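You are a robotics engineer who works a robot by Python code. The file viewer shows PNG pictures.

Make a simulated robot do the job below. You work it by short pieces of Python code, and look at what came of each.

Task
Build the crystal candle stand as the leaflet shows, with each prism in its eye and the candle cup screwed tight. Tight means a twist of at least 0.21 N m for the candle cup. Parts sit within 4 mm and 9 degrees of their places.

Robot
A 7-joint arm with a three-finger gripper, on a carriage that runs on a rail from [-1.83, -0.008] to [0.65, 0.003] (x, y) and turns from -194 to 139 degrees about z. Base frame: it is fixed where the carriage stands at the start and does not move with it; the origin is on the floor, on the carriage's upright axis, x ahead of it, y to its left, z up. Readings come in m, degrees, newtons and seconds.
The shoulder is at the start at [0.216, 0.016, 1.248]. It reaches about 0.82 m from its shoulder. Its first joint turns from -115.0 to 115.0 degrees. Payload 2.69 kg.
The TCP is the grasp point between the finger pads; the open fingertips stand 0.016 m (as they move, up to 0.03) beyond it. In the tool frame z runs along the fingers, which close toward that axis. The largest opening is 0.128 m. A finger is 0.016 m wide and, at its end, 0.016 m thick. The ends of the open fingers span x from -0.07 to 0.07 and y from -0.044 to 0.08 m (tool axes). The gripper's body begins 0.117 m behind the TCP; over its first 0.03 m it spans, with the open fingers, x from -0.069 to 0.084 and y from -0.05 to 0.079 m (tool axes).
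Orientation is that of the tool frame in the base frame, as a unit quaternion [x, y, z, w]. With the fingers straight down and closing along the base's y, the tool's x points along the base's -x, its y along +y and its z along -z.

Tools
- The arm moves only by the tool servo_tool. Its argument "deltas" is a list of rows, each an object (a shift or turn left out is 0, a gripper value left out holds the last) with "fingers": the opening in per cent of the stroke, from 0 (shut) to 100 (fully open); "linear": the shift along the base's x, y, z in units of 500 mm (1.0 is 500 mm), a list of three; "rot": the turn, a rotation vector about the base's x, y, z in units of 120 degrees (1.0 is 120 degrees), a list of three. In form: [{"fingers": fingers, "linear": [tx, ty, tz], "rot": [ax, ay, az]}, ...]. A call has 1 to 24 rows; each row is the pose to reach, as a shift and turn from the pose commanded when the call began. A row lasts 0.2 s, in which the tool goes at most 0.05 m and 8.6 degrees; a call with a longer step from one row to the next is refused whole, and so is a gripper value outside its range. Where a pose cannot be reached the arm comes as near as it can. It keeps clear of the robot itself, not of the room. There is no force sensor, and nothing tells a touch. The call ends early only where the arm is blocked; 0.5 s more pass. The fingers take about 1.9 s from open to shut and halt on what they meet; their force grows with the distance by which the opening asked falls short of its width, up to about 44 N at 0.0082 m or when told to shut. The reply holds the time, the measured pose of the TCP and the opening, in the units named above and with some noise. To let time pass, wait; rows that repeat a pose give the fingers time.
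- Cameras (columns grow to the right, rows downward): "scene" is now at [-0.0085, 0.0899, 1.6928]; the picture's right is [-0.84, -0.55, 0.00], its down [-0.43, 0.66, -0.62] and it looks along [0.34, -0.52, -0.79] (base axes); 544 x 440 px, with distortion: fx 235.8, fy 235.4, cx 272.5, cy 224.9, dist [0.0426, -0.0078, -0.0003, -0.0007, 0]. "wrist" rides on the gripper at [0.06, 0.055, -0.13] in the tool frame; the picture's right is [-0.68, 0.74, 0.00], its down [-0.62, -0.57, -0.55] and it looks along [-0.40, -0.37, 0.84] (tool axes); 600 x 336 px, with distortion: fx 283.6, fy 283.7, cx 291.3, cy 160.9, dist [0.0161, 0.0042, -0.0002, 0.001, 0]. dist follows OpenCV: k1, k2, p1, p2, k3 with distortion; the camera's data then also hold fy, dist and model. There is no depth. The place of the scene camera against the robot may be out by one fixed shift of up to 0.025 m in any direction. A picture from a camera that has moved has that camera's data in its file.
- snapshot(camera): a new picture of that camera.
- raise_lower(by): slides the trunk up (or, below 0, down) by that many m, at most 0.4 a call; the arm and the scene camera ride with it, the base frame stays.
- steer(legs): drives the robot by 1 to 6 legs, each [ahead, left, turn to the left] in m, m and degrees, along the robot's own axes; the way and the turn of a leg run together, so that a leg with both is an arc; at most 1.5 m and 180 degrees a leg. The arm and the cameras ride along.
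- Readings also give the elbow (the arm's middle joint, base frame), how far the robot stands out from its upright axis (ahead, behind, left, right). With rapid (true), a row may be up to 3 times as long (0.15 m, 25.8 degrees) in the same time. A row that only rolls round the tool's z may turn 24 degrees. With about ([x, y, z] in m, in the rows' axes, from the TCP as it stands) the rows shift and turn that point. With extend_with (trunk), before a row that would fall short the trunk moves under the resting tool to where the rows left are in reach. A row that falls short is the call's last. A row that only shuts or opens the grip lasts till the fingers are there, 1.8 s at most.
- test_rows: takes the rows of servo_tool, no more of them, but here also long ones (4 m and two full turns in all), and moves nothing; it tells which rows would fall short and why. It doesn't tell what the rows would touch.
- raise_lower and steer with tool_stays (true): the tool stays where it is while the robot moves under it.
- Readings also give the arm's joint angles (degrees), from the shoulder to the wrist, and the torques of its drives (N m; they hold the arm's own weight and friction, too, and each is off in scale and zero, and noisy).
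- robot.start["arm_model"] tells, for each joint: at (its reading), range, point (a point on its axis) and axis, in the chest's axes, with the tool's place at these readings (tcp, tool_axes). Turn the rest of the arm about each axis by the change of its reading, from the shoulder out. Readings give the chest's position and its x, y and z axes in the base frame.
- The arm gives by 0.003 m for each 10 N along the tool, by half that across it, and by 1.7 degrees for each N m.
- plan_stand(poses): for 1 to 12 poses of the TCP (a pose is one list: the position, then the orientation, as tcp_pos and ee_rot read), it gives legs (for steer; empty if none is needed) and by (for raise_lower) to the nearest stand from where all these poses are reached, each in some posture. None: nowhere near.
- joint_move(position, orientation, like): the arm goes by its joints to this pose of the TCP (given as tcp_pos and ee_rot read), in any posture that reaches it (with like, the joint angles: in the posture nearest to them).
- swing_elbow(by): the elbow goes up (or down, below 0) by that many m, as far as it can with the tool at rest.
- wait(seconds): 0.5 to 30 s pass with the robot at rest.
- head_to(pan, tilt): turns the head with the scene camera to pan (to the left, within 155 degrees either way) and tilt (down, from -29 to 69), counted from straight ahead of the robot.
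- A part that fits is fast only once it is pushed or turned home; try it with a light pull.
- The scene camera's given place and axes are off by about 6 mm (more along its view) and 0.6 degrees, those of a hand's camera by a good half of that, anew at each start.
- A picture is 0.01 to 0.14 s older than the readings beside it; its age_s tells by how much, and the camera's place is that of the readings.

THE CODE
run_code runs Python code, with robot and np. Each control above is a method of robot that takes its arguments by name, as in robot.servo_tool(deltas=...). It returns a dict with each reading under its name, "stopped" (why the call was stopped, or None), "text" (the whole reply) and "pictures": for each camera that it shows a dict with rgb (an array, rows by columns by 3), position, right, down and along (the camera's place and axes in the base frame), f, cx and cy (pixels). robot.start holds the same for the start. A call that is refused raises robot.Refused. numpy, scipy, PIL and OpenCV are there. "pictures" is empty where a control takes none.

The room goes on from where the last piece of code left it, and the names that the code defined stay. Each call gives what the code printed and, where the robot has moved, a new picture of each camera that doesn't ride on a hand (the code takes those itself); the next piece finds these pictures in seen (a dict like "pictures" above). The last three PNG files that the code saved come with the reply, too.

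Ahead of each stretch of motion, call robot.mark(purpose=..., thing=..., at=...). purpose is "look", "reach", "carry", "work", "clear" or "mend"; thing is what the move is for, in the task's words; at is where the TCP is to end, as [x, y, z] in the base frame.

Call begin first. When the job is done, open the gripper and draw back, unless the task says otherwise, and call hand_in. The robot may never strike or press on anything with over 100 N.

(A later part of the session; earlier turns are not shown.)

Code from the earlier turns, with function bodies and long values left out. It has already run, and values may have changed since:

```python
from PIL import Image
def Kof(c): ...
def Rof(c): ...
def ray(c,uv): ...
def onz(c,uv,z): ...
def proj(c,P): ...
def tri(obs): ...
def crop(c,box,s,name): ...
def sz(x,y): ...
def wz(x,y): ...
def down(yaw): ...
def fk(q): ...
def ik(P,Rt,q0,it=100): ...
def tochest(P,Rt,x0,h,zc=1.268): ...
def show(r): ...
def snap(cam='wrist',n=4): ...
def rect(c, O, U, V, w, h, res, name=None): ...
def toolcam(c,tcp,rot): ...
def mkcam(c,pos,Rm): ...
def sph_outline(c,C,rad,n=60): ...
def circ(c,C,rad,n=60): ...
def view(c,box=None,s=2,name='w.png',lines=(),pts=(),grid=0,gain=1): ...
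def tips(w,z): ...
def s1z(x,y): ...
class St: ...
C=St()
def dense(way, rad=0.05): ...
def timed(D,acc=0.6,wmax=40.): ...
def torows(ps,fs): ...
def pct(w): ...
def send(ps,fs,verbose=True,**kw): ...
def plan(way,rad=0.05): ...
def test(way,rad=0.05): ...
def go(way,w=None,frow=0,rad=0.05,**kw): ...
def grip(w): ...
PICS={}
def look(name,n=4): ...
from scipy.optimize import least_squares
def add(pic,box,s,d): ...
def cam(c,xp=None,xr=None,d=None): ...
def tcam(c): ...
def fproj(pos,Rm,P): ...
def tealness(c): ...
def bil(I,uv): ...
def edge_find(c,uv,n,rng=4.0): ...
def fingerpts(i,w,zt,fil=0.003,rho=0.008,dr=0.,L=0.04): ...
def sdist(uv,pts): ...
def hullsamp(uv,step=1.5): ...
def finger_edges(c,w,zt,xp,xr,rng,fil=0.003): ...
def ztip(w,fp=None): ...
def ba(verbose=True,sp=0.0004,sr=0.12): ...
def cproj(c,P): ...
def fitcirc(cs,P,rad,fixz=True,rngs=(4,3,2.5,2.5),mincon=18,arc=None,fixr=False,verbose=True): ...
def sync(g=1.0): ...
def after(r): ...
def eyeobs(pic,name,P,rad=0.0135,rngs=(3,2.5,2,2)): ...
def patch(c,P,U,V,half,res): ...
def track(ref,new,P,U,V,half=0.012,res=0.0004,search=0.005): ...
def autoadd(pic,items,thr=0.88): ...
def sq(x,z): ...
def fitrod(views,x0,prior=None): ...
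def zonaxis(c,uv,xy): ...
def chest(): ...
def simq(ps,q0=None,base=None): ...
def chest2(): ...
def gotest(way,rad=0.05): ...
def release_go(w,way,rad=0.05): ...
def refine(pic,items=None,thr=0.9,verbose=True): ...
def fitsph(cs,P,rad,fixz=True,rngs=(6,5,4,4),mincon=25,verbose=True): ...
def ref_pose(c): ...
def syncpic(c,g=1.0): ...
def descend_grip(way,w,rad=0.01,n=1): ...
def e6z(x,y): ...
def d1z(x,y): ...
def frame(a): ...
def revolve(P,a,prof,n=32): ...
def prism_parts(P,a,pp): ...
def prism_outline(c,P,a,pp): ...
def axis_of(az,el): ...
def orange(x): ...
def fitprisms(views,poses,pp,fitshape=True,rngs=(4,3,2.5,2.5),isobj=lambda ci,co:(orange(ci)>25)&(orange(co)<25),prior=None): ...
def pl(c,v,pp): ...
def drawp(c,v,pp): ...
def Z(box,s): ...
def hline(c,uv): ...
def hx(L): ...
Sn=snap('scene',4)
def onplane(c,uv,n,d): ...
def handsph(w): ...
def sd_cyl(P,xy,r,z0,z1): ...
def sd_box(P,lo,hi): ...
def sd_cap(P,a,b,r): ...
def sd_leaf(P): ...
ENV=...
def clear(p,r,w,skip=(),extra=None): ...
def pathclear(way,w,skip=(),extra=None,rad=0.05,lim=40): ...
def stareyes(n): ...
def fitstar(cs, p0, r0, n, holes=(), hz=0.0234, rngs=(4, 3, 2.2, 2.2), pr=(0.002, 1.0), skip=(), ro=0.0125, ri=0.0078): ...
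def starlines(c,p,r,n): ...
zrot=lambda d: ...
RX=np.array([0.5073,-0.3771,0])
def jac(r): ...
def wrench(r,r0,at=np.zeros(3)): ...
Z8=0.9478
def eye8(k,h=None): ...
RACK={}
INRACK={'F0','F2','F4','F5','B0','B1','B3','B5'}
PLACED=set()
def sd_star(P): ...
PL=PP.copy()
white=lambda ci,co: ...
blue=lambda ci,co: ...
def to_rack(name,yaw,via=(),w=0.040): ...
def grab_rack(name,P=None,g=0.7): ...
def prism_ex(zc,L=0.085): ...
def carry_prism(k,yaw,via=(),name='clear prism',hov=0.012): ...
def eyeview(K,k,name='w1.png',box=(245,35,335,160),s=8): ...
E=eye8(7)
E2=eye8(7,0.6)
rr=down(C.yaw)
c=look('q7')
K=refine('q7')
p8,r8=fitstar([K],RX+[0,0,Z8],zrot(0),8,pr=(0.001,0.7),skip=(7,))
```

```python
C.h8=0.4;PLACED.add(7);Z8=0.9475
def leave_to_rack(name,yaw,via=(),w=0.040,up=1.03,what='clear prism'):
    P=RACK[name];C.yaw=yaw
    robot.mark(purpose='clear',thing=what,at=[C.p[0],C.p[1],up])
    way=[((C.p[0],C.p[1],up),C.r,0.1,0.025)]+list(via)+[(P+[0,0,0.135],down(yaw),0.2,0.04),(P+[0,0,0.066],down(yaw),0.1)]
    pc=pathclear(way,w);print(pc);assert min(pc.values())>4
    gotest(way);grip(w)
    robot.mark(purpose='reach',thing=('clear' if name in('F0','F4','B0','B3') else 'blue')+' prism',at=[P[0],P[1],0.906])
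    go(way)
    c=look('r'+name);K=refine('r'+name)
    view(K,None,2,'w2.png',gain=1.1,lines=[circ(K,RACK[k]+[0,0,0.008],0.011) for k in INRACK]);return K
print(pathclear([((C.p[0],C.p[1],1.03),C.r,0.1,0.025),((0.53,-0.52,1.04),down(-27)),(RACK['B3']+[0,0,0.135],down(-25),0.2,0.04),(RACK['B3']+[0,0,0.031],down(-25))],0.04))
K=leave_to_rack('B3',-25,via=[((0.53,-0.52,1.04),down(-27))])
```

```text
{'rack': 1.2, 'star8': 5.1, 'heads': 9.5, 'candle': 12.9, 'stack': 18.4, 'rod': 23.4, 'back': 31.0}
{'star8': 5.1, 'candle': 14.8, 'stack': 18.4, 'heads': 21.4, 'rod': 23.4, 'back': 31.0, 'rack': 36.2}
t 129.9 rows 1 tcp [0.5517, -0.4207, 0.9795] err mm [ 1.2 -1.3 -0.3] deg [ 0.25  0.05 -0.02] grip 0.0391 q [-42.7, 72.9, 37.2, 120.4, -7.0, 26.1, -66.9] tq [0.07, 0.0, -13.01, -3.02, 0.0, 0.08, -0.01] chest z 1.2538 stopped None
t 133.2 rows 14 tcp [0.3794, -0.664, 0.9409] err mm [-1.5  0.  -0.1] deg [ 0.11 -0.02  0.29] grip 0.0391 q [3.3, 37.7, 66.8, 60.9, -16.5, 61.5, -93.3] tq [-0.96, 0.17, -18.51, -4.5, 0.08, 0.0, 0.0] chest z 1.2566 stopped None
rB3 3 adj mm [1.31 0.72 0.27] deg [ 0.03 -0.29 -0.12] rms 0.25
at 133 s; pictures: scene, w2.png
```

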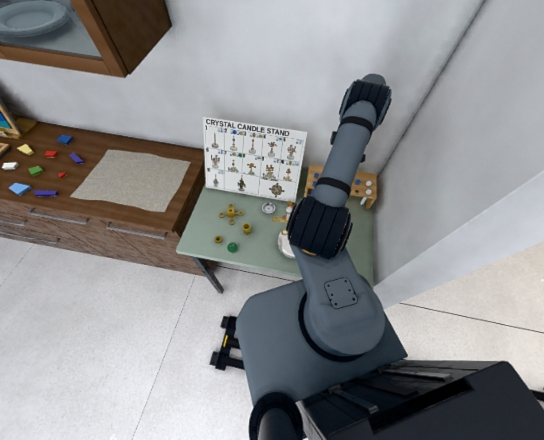

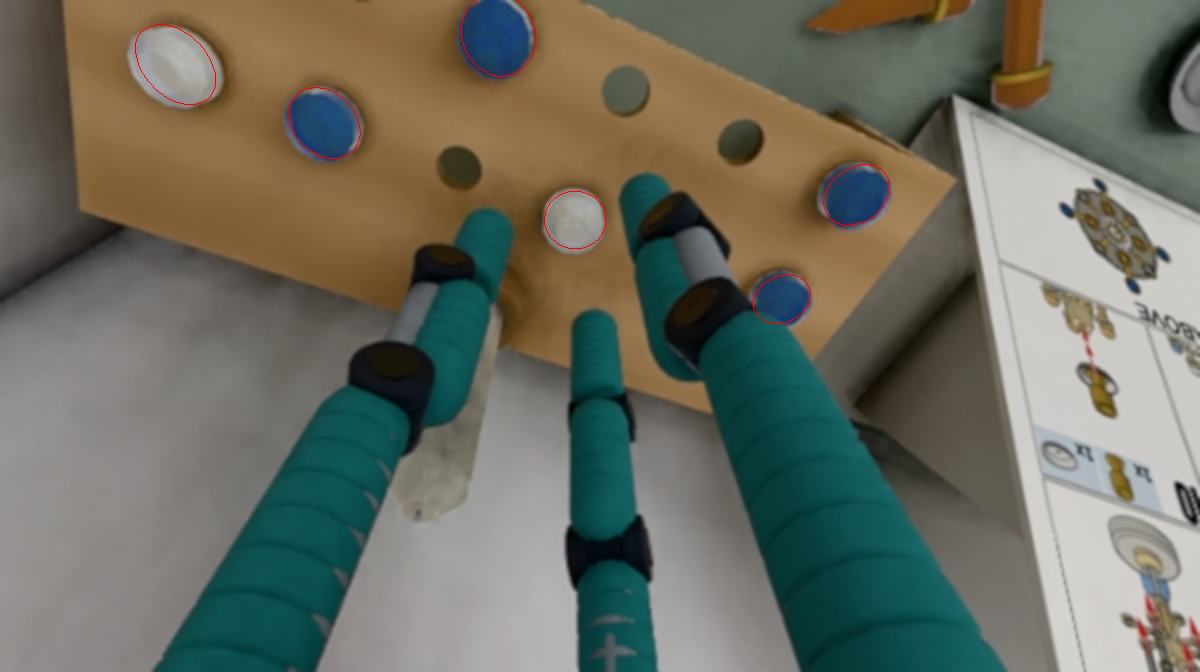

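```python
KB3=K
K=grab_rack('B3',g=0.5)
K=carry_prism(5,3)
view(K,None,2,'w2.png',gain=1.1,lines=starlines(K,RX+[0,0,Z8],zrot(C.h8),8));eyeview(K,5)
Image.fromarray(np.vstack([np.hstack([np.array(view(cam(k),b,3,None,gain=1.6,grid=20)) for k,b in row]) for row in ((('rB3',(0,80,140,190)),('rF4',(0,150,140,260)),('g7',(180,226,320,336))),(('g1',(220,226,360,336)),('g2',(220,226,360,336)),('b1',(0,226,140,336))))])).save('w3.png')
```

```text
pose vs rod mm [-126.59 -286.18] z 0.9412
t 135.9 rows 8 tcp [0.3827, -0.665, 0.9062] err mm [ 1.8 -1.   0.4] deg [ 0.22 -0.05 -0.18] grip 0.0217 q [2.4, 38.7, 72.2, 57.6, -15.7, 58.9, -92.1] tq [0.02, 0.09, -18.46, -4.97, -0.02, 0.04, 0.01] chest z 1.2534 stopped None
collar bottom at tool z 0.0312
{'table': 9.6, 'star8': 10.5, 'candle': 11.6, 'rod': 30.7, 'back': 31.0, 'heads': 34.9}
t 140.1 rows 19 tcp [0.4653, -0.4203, 1.0757] err mm [ 0.4 -0.2  0. ] deg [-0.    0.11 -0.25] grip 0.0217 q [-24.6, 67.9, 16.9, 125.8, -11.5, 43.3, -117.5] tq [-0.59, 0.61, -10.47, -3.91, 0.08, -0.06, 0.01] chest z 1.2542 stopped None
p5 9 adj mm [ 0.17 -0.12 -0.1 ] deg [0.   0.03 0.  ] rms 0.14
at 140 s; pictures: scene, w2.png, w1.png, w3.png
```

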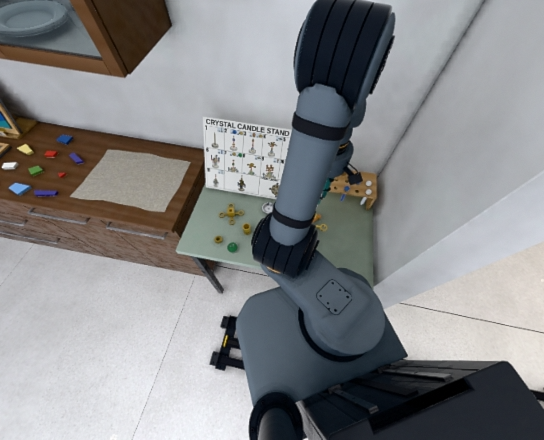

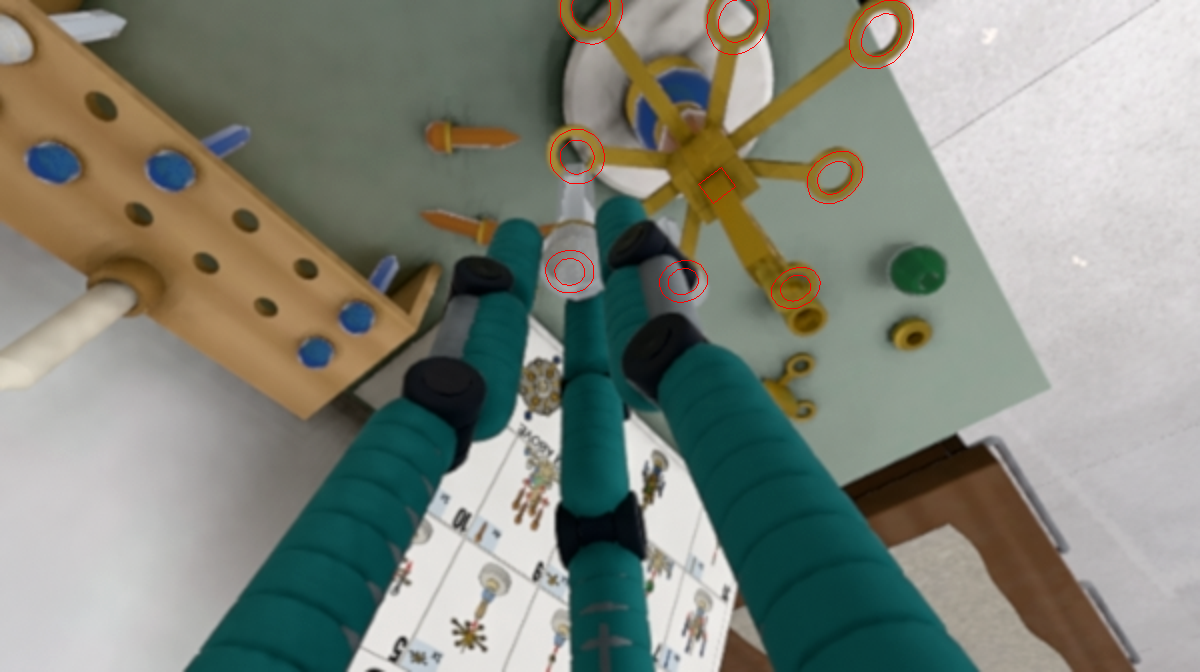

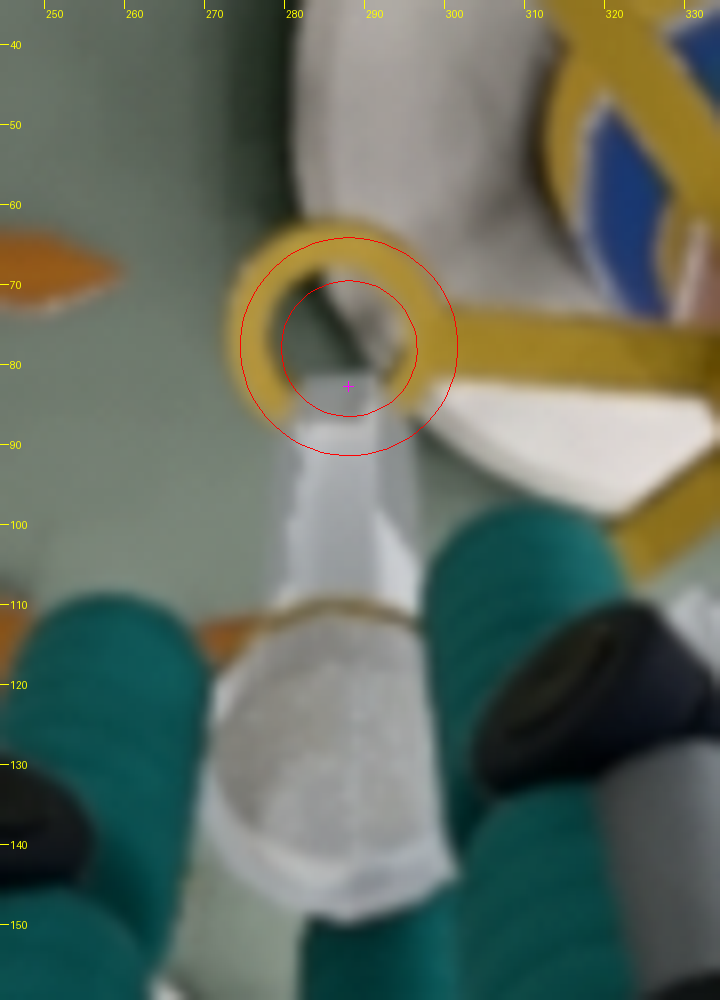

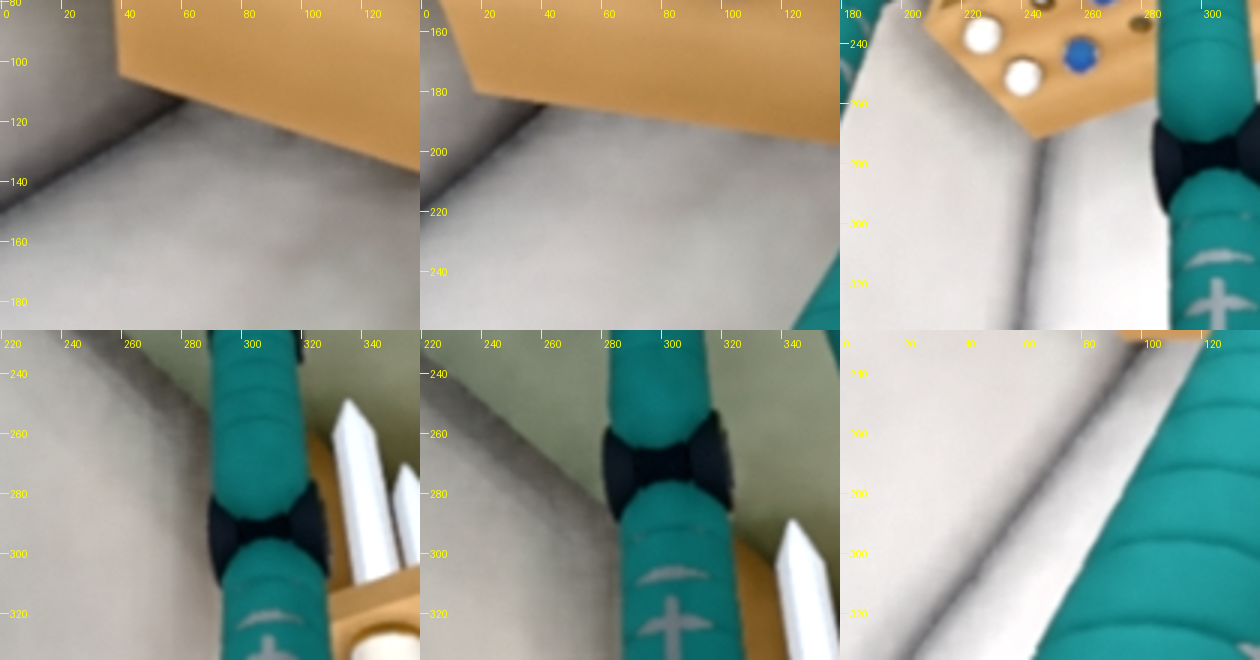

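```python
Ls=[hline(cam('rB3'),(30,129.5)),hline(cam('rF4'),(20,201)),hline(cam('g7'),(243,305)),hline(cam('b1'),(60,286))]
X_=hx(Ls);print('corner',X_,[round(float(np.cross(np.r_[d,0],np.r_[X_-o,0])[2])*1e3,1) for o,d in Ls],hx(Ls+[hline(Sn,Z((280,120),6)(690,170))]))
def measure_eye(K,k):
    p8,r8=fitstar([K],RX+[0,0,Z8],zrot(C.h8),8,pr=(0.0007,0.7),skip=tuple(PLACED))
    C.h8=r8.as_euler('zyx',degrees=True)[0];E=p8+r8.apply(stareyes(8)[k]);print('heading',round(C.h8,2),'eye',E,'vs model mm',((E-eye8(k))*1e3).round(1))
    view(K,(245,35,335,160),8,'w1.png',gain=1.2,grid=10,lines=[circ(K,E,0.0078),circ(K,E,0.0125)],pts=[cproj(tcam(PICS['p%d'%k]),[0,0,C.zc+0.085])])
    return E
E=measure_eye(K,5)
```

```text
corner [ 0.1664 -0.8065] [0.4, 0.8, 0.3, -1.4] [ 0.1711 -0.8009]
star [ 0.5055 -0.377   0.9473] shift [-1.85  0.15 -0.25] rot [-0.82 -0.31 -0.13] dia [25.7 14.9] rms 0.35 267
heading 0.27 eye [ 0.4629 -0.4199  0.9476] vs model mm [-1.8  0.2  0.1]
at 140 s; pictures: w1.png
```

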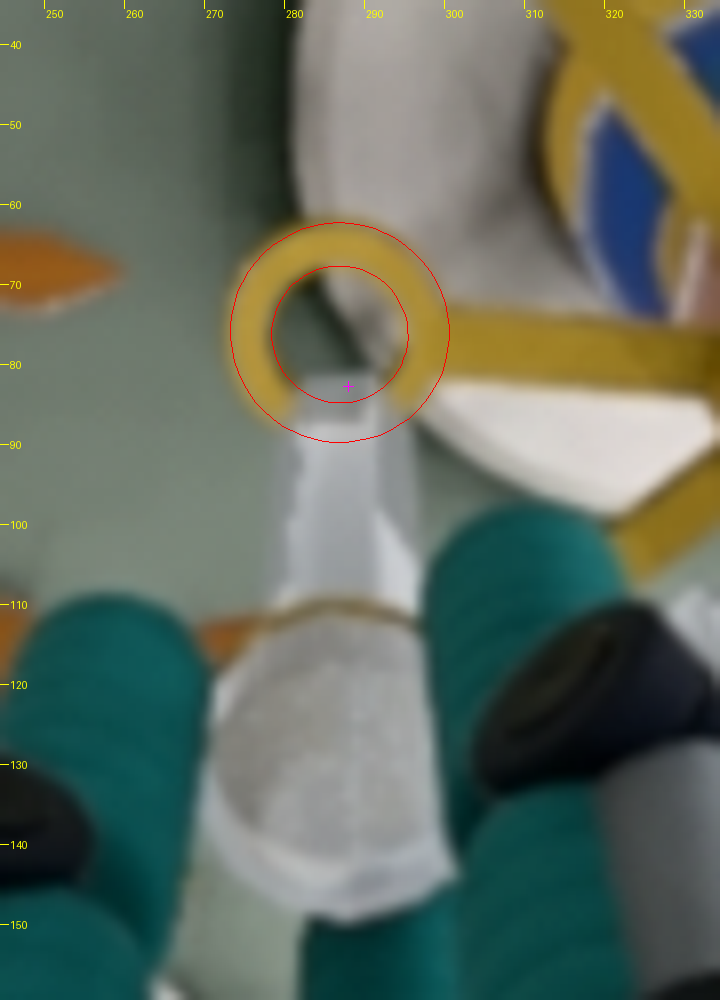

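```python
ENV['wall']=lambda P:sd_box(P,[0,-1,0],[0.172,-0.25,3]);ENV['back']=lambda P:P[:,1]+0.79
R8S=0.0612
def insert_prism(k,E,g=0.5):
    syncpic(PICS['p%d'%k],g);rr=down(C.yaw);E=np.array([E[0],E[1],Z8])
    go([(E+[0,0,C.zc+0.088],rr,0.03),(E+[0,0,C.zc+0.06],rr,0.03),(E+[0,0,C.zc+0.008],rr,0.05),(E+[0,0,C.zc+0.001],rr,0.02)],rad=0.003)
    c=look('q%d'%k);K=refine('q%d'%k);PLACED.add(k)
    view(K,None,2,'w2.png',gain=1.1,lines=starlines(K,RX+[0,0,Z8],zrot(C.h8),8));return K
K=insert_prism(5,E+[-0.0004,-0.0004,0])
```

```text
pose vs rod mm [-41.83 -43.32] z 1.0756
t 143.2 rows 14 tcp [0.4622, -0.4216, 0.9798] err mm [-0.3 -1.3  0.1] deg [-0.01  0.23  0.32] grip 0.0217 q [-26.8, 70.9, 34.4, 128.5, -5.5, 19.8, -112.3] tq [-0.63, 0.3, -12.15, -2.5, 0.06, 0.06, -0.03] chest z 1.2542 stopped None
q5 6 adj mm [0.11 0.24 0.15] deg [ 0.   -0.12  0.07] rms 0.19
at 143 s; pictures: scene, w2.png
```

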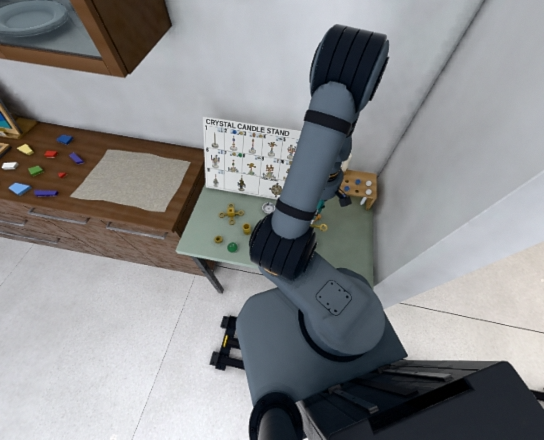

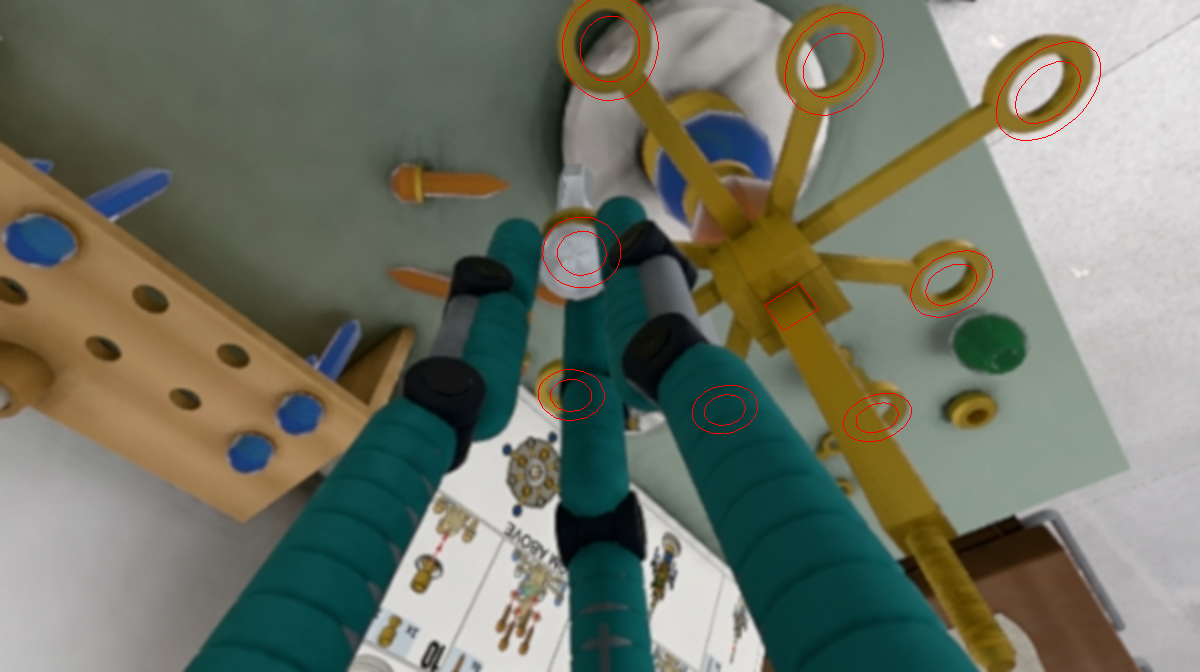

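```python
p8,r8=fitstar([cam('p5'),cam('q5'),cam('q7')],RX+[-0.001,0,Z8-0.001],zrot(C.h8),8,pr=(0.01,1.0),skip=(5,7));print(r8.as_euler('zyx',degrees=True))
K=leave_to_rack('B0',-45,via=[((0.38,-0.50,1.04),down(-20))])
```

```text
star [ 0.5059 -0.3771  0.9456] shift [-0.42  0.04 -0.93] rot [-0.32 -0.92  0.2 ] dia [25.2 15.3] rms 0.42 590
[ 0.4605 -0.9193 -0.3182]
{'star8': 5.2, 'wall': 8.1, 'heads': 21.4, 'stack': 22.0, 'rod': 25.9, 'rack': 36.2}
t 143.9 rows 1 tcp [0.4631, -0.4215, 0.9812] err mm [ 0.6 -1.2  1.5] deg [-0.01  0.23  0.32] grip 0.0401 q [-26.8, 71.0, 34.3, 128.7, -5.5, 19.6, -112.3] tq [0.08, 0.13, -11.61, -2.66, -0.04, 0.13, 0.01] chest z 1.2542 stopped None
t 147.2 rows 14 tcp [0.2512, -0.665, 0.9425] err mm [ 1.1 -1.   1.5] deg [0.26 0.02 0.44] grip 0.0401 q [18.7, 32.7, 70.4, 52.6, -18.5, 67.2, -85.4] tq [-0.21, 0.5, -18.84, -4.76, 0.02, -0.03, 0.0] chest z 1.2562 stopped None
rB0 2 adj mm [ 1.16  0.98 -0.37] deg [ 0.04  0.01 -0.06] rms 0.85
at 147 s; pictures: scene, w2.png
```

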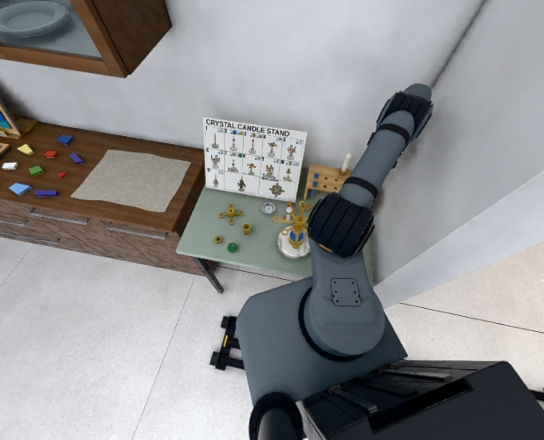

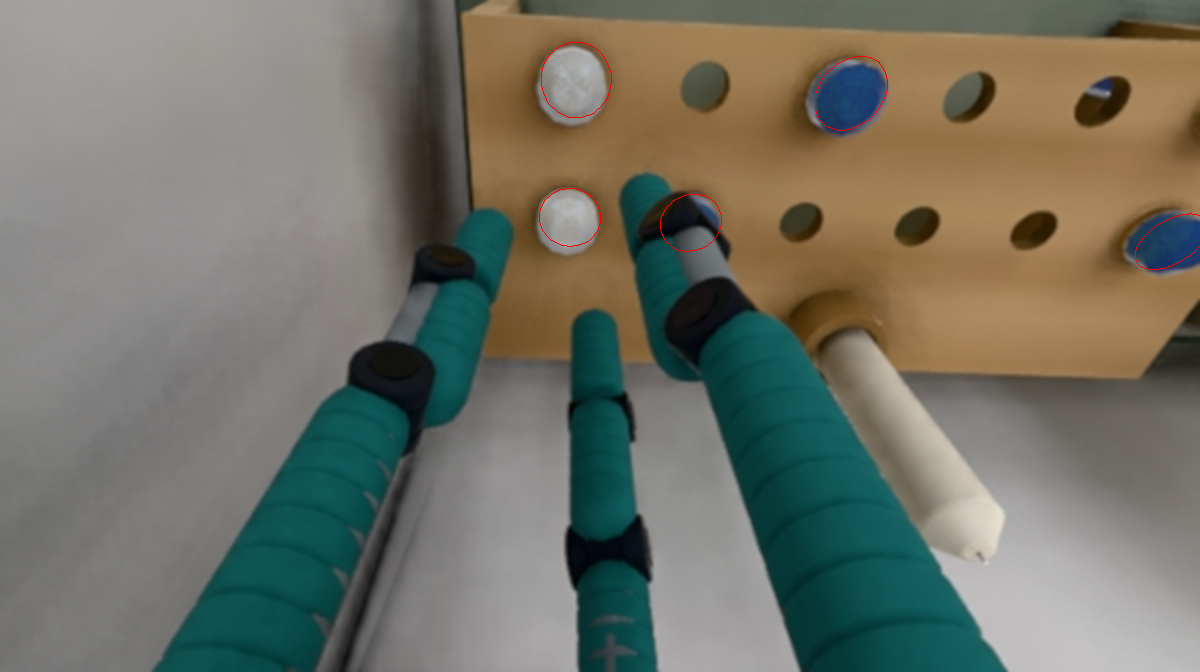

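```python
print('corner',hx(Ls+[hline(K,wz(375,600))]))
Z8=0.9462;C.s8=np.array([-0.001,0,0])
def eye8(k,h=None): return RX+C.s8+zrot(C.h8 if h is None else h).apply(stareyes(8)[k])+[0,0,Z8]
def head_at(K,uv): return onz(K,uv,0.883)
P=head_at(K,wz(568,221));print(P)
K=grab_rack('B0',P,g=0.6)
K=carry_prism(3,-72,via=[((0.40,-0.40,1.105),down(-62))])
E=measure_eye(K,3)
view(K,None,2,'w2.png',gain=1.1,lines=starlines(K,RX+C.s8+[0,0,Z8],zrot(C.h8),8));
```

```text
corner [ 0.1842 -0.7853]
[ 0.2493 -0.6651  0.883 ]
pose vs rod mm [-254.94 -286.92] z 0.9421
t 149.9 rows 8 tcp [0.2473, -0.666, 0.9045] err mm [-2.  -0.9 -1.3] deg [-0.19 -0.17 -0.03] grip 0.0214 q [19.5, 32.0, 75.6, 50.5, -16.9, 63.1, -84.0] tq [0.07, -0.05, -18.6, -4.74, -0.01, 0.11, 0.01] chest z 1.2562 stopped None
collar bottom at tool z 0.0295
{'wall': 7.3, 'star8': 10.2, 'table': 11.3, 'heads': 14.8, 'rod': 35.4}
t 154.7 rows 22 tcp [0.4614, -0.3356, 1.0714] err mm [-1.4 -1.6 -1.3] deg [-0.07 -0.09 -0.02] grip 0.0214 q [-37.2, 88.6, 10.1, 137.7, -9.6, 37.2, -49.3] tq [0.21, -0.29, -8.59, -4.11, -0.06, 0.2, 0.04] chest z 1.2547 stopped None
p3 10 adj mm [-0.08 -0.02  0.09] deg [-0.01  0.15  0.05] rms 0.18
star [ 0.5065 -0.377   0.9457] shift [-0.82  0.12 -0.48] rot [-0.73  0.65  0.05] dia [25.3 15.3] rms 0.31 259
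heading 0.32 eye [ 0.463  -0.3339  0.9457] vs model mm [ 0.2  0.1 -0.5]
at 155 s; pictures: scene, w1.png, w2.png
```

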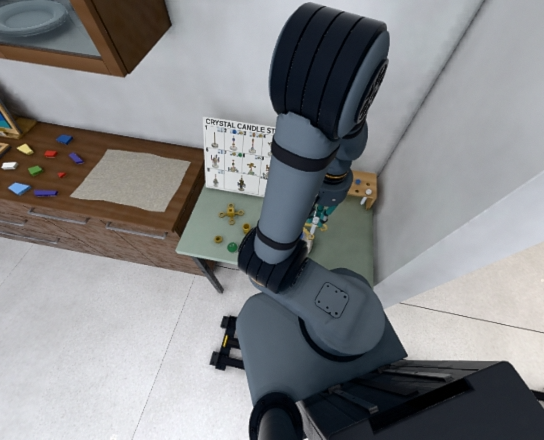

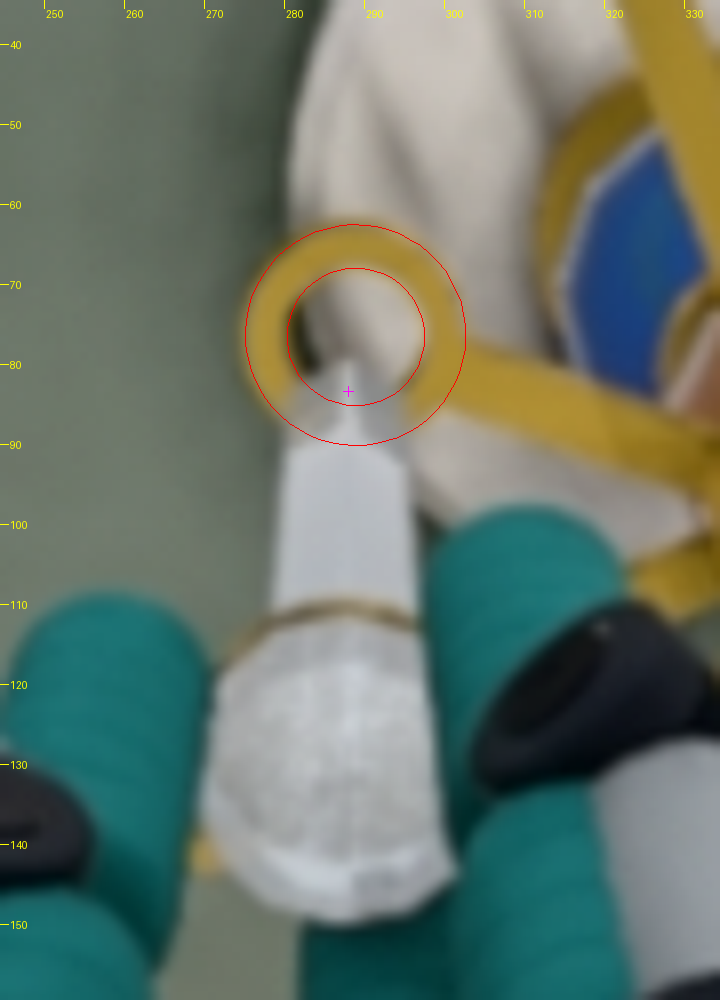

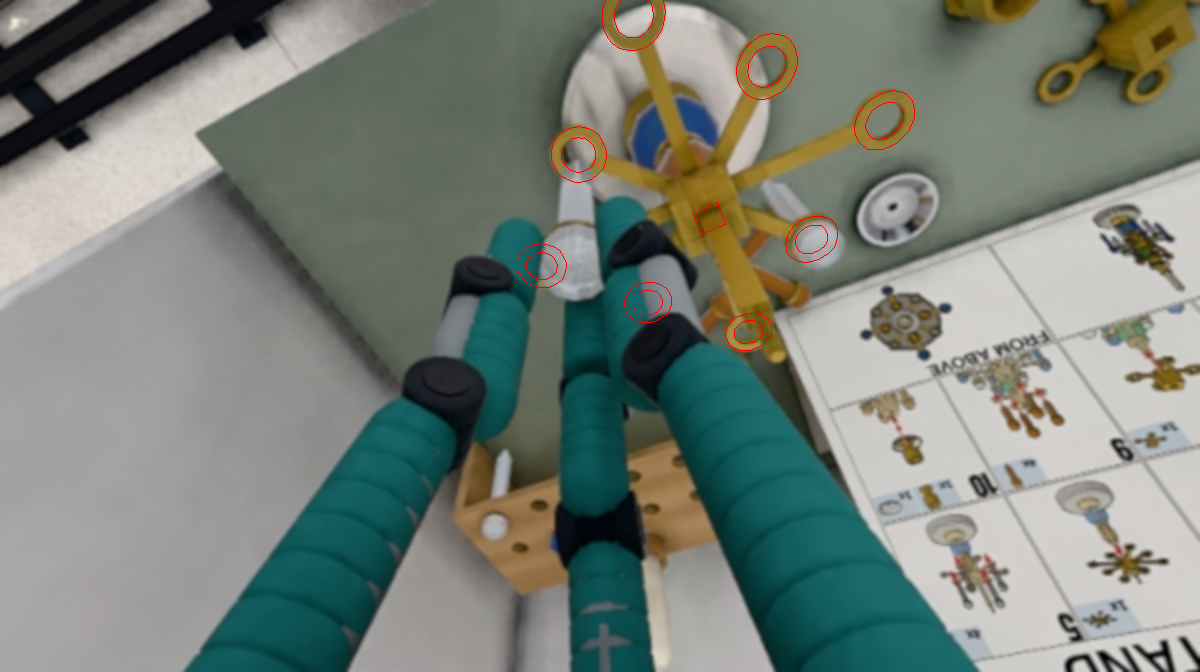

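```python
ENV['wall']=lambda P:sd_box(P,[0,-1,0],[0.175,-0.25,3])
C.zc=0.0305
K=insert_prism(3,E,g=0.7)
```

```text
pose vs rod mm [-45.98  41.48] z 1.0715
t 157.7 rows 13 tcp [0.4621, -0.3322, 0.9782] err mm [-0.9  1.7  0.5] deg [-0.16 -0.03 -0.02] grip 0.0214 q [-46.5, 97.4, 31.4, 136.7, -3.5, 13.7, -42.7] tq [-0.45, 0.41, -11.08, -2.13, 0.09, -0.05, 0.02] chest z 1.2527 stopped None
q3 3 adj mm [ 0.15 -0.08  0.02] deg [-0.01 -0.06  0.03] rms 0.11
at 158 s; pictures: scene, w2.png
```

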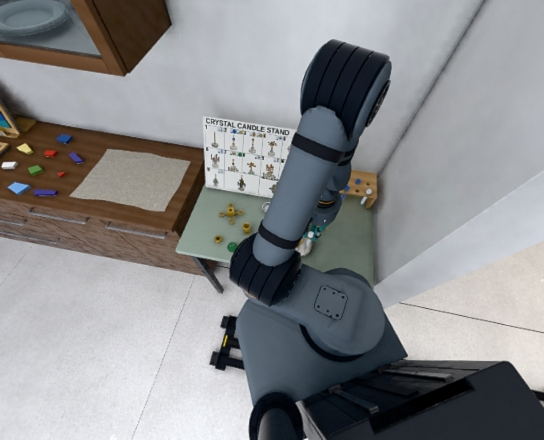

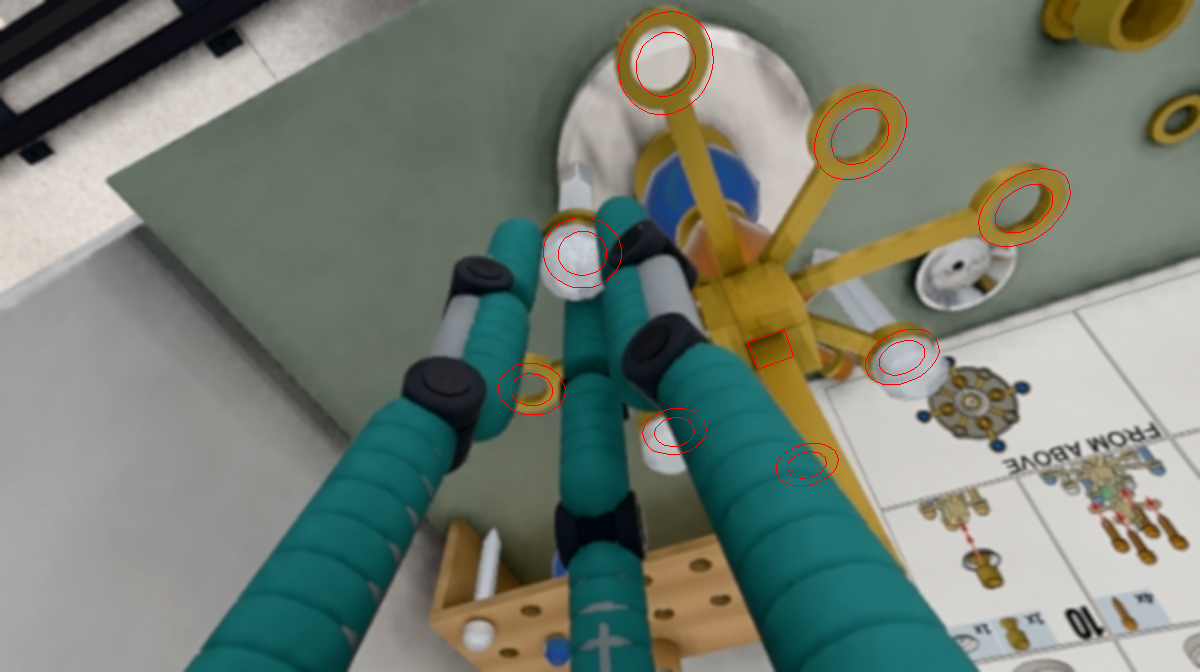

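```python
K=leave_to_rack('F0',-55,via=[((0.37,-0.40,1.04),down(-66))])
def find_head(K,name,isobj):
    v0=np.r_[RACK[name]+[0,0,0.0013],0,-np.pi/2+1e-4];pp=PL.copy();pp[3]=pp[4]=0.011
    P=RACK[name]+[0,0,0.008]
    x=np.r_[P,0.0118]
    for rng in (6,5,4,4):
        uv=sph_outline(K,x[:3],x[3],49)[:-1];n=uv-uv.mean(0);n/=np.linalg.norm(n,axis=1,keepdims=True)
        e,con,ci,co=edge_find(K,uv,n,rng);ok=(con>25)&(orange(co)>15);d=ray(K,e[ok])
        f=lambda y:(np.linalg.norm(np.cross(d,np.r_[y[:2],x[2]]-K['position']),axis=1)-y[2])*1400
        s=least_squares(f,x[[0,1,3]],x_scale=0.001,loss='soft_l1',f_scale=0.6);x[[0,1,3]]=s.x
    print('head',x[:3],'dia',round(x[3]*2e3,1),'off mm',((x[:2]-P[:2])*1e3).round(1),'n',ok.sum());return x[:3]
P=find_head(K,'F0',white)
```

```text
{'wall': 5.3, 'star8': 5.5, 'heads': 21.4, 'rod': 23.9, 'stack': 25.1, 'rack': 36.2}
t 158.4 rows 1 tcp [0.462, -0.3323, 0.9783] err mm [-1.   1.6  0.6] deg [-0.16 -0.03 -0.02] grip 0.0393 q [-46.5, 97.4, 31.4, 136.7, -3.4, 13.6, -42.7] tq [0.21, -0.08, -10.89, -2.14, -0.04, 0.11, 0.04] chest z 1.2527 stopped None
t 161.8 rows 15 tcp [0.2494, -0.6169, 0.9425] err mm [-0.9  1.3  1.5] deg [ 0.15 -0.21 -0.28] grip 0.0393 q [6.7, 50.1, 65.0, 65.1, -15.6, 58.6, -77.6] tq [-1.06, 0.36, -18.22, -4.75, 0.1, -0.02, 0.05] chest z 1.2555 stopped None
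rF0 3 adj mm [ 0.66  0.26 -0.2 ] deg [0.   0.01 0.01] rms 0.51
head [ 0.2484 -0.619   0.883 ] dia 22.2 off mm [-1.9 -0.8] n 48
at 162 s; pictures: scene, w2.png
```

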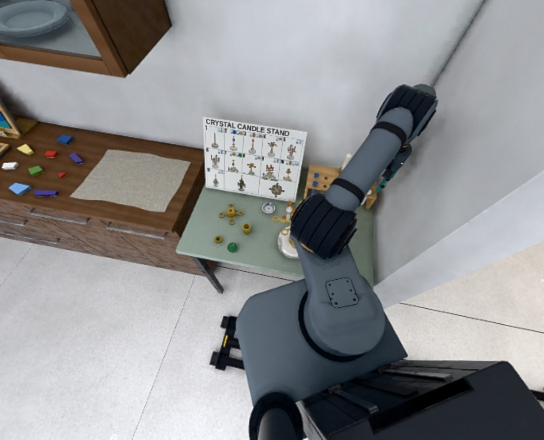

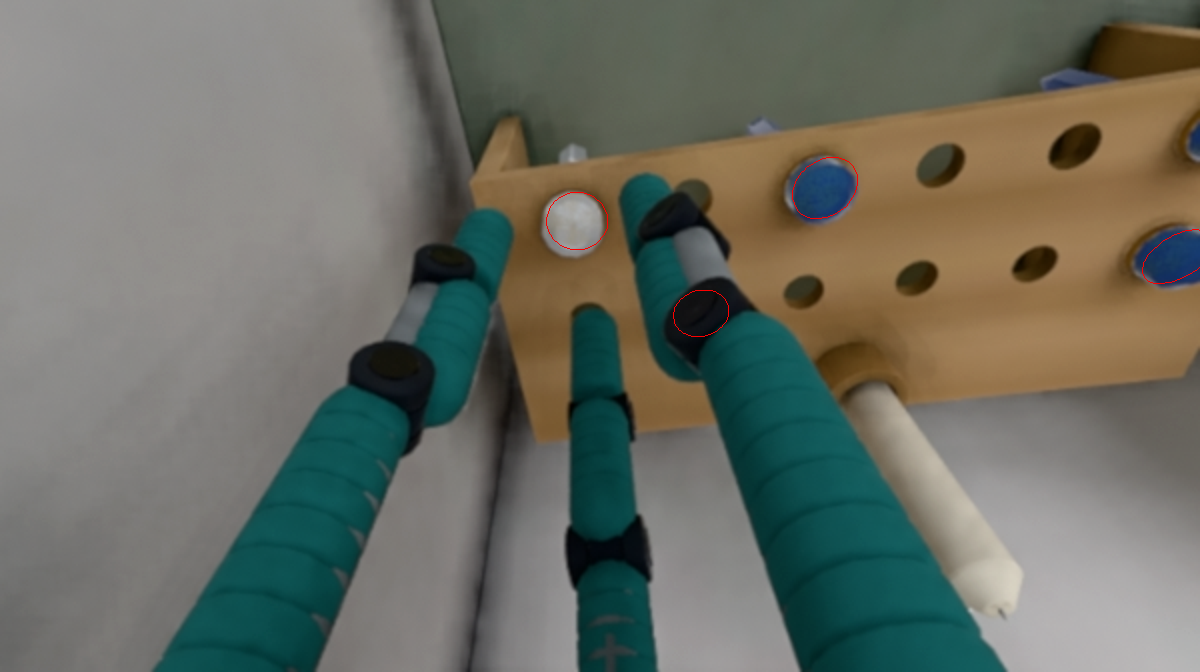

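```python
K=grab_rack('F0',P+[0.0005,0,0],g=0.4)
K=carry_prism(1,-45,via=[((0.565,-0.445,1.105),down(-47))])
E=measure_eye(K,1)
view(K,None,2,'w2.png',gain=1.1,lines=starlines(K,RX+C.s8+[0,0,Z8],zrot(C.h8),8));
```

```text
pose vs rod mm [-257.24 -239.54] z 0.9423
t 168.3 rows 8 tcp [0.2496, -0.6189, 0.9057] err mm [ 0.7  0.1 -0.1] deg [ 0.15 -0.21 -0.18] grip 0.0213 q [7.5, 49.1, 70.1, 63.1, -14.5, 54.7, -76.3] tq [-0.16, 0.08, -18.2, -4.43, -0.01, 0.08, -0.03] chest z 1.2555 stopped None
collar bottom at tool z 0.0307
{'wall': 3.9, 'table': 10.1, 'star8': 10.2, 'rod': 16.6, 'heads': 31.8}
t 173.3 rows 23 tcp [0.5499, -0.3329, 1.0742] err mm [0.6 0.7 0.3] deg [ 0.    0.   -0.28] grip 0.0213 q [-47.0, 79.0, 11.0, 135.8, -9.7, 38.5, -57.1] tq [-0.24, 0.01, -8.59, -3.93, -0.07, 0.17, 0.03] chest z 1.2541 stopped None
p1 7 adj mm [-0.19 -0.19  0.08] deg [-0.09  0.06 -0.15] rms 0.11
star [ 0.5075 -0.3758  0.9462] shift [0.16 1.33 0.02] rot [-0.83  1.06 -0.48] dia [25.1 15.5] rms 0.26 207
heading -0.16 eye [ 0.5508 -0.3326  0.9448] vs model mm [ 1.2  1.3 -1.4]
at 173 s; pictures: scene, w1.png, w2.png
```

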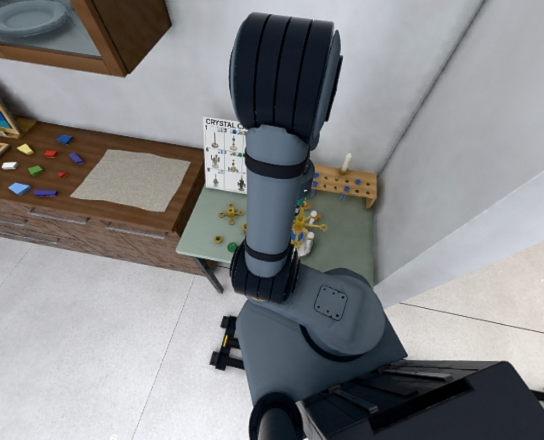

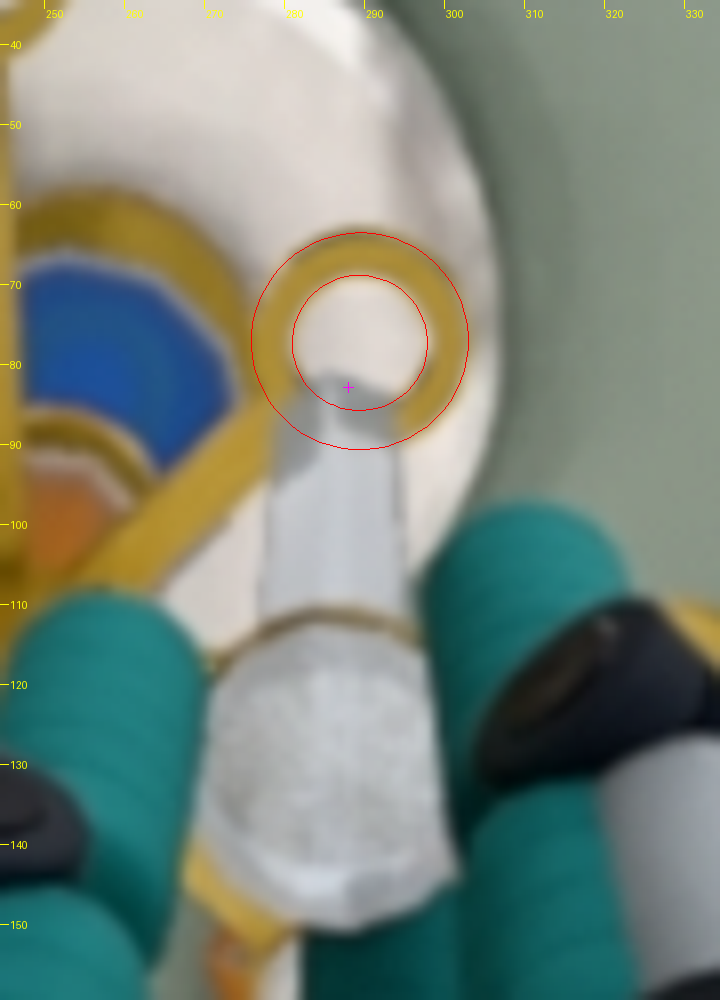

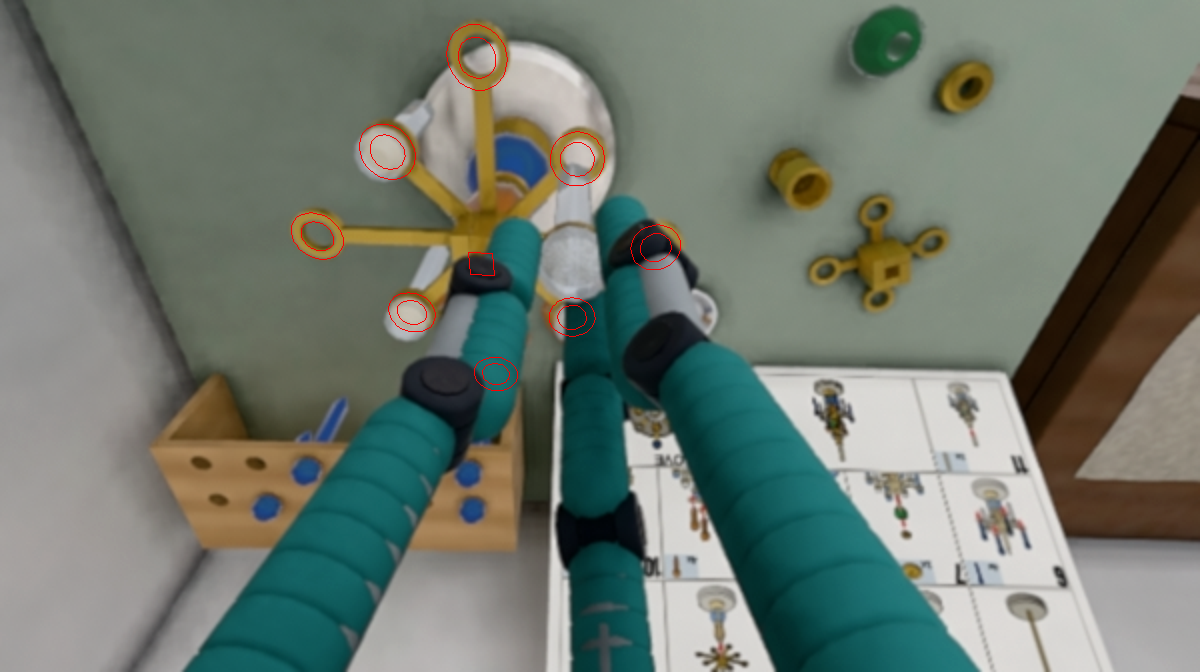

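```python
K=insert_prism(1,E+[0.0006,0.0003,0],g=0.4)
```

```text
pose vs rod mm [42.41 44.01] z 1.0743
t 176.5 rows 14 tcp [0.5516, -0.332, 0.9778] err mm [ 0.2  0.3 -0.1] deg [-0.04 -0.11  0.23] grip 0.0213 q [-56.3, 88.3, 33.2, 134.5, -3.2, 14.1, -51.6] tq [-0.04, -0.08, -10.74, -2.71, 0.09, 0.01, 0.01] chest z 1.2552 stopped None
q1 3 adj mm [-0.18 -0.15 -0.12] deg [ 0.01  0.11 -0.11] rms 0.1
at 177 s; pictures: scene, w2.png
```

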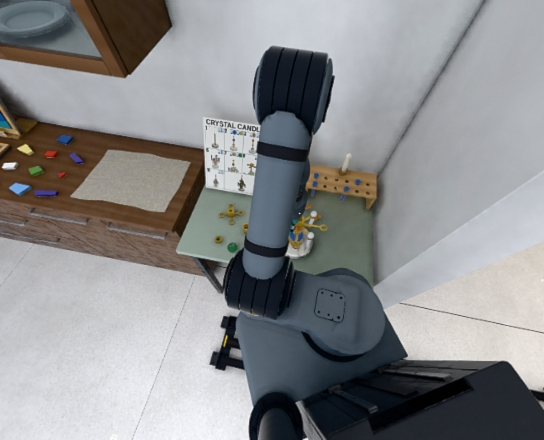

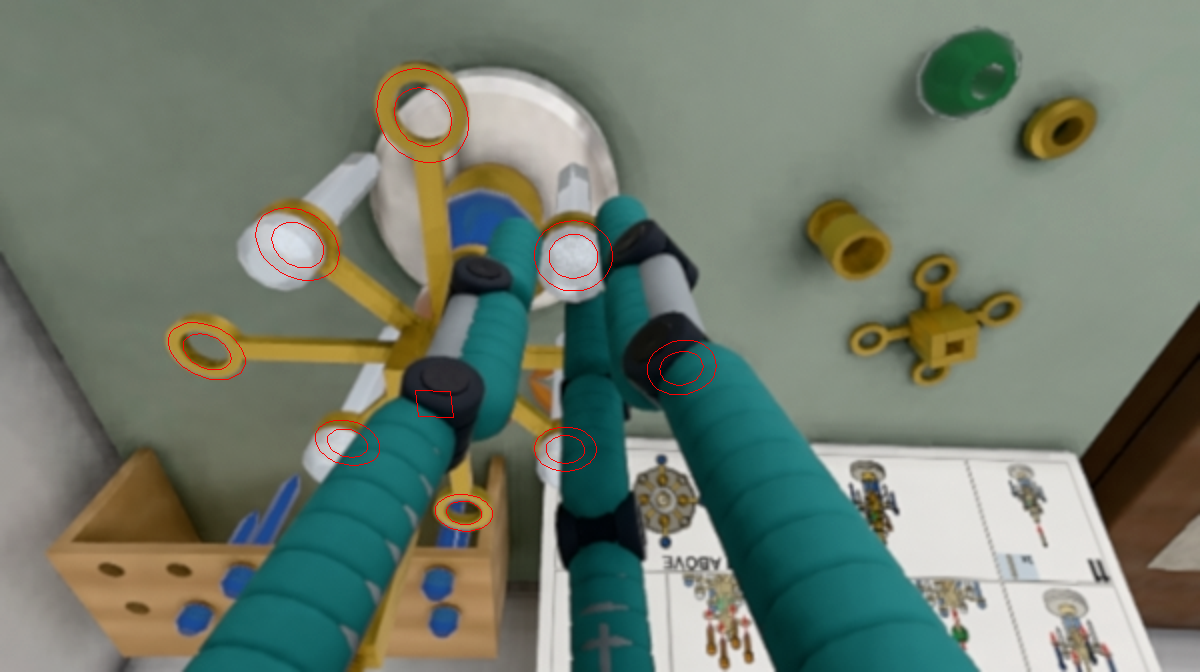

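```python
Z8=0.9455;C.s8=np.array([-0.0003,0.0005,0])
K=leave_to_rack('F5',-18,via=[((0.60,-0.36,1.04),down(-42)),((0.585,-0.47,1.04),down(-32))])
P=find_head(K,'F5',blue)
```

```text
{'star8': 6.8, 'heads': 21.4, 'rod': 24.4, 'stack': 26.9, 'rack': 36.2, 'leaf': 39.7}
t 177.3 rows 1 tcp [0.5516, -0.3321, 0.9778] err mm [ 0.2  0.2 -0.1] deg [-0.04 -0.11  0.23] grip 0.0404 q [-56.3, 88.3, 33.2, 134.5, -3.2, 14.1, -51.6] tq [-0.01, -0.02, -11.09, -2.26, -0.01, 0.09, 0.0] chest z 1.2552 stopped None
t 180.7 rows 15 tcp [0.4686, -0.6177, 0.9412] err mm [0.3 0.5 0.2] deg [-0.1   0.13  0.05] grip 0.0404 q [-12.3, 47.2, 60.3, 76.2, -13.4, 50.6, -90.5] tq [-0.56, 0.37, -17.46, -4.24, 0.05, -0.03, 0.04] chest z 1.2539 stopped None
rF5 7 adj mm [ 0.44  0.51 -0.19] deg [-0.01  0.08 -0.17] rms 0.25
head [ 0.4682 -0.6186  0.883 ] dia 21.5 off mm [-0.1 -0.4] n 48
at 181 s; pictures: scene, w2.png
```

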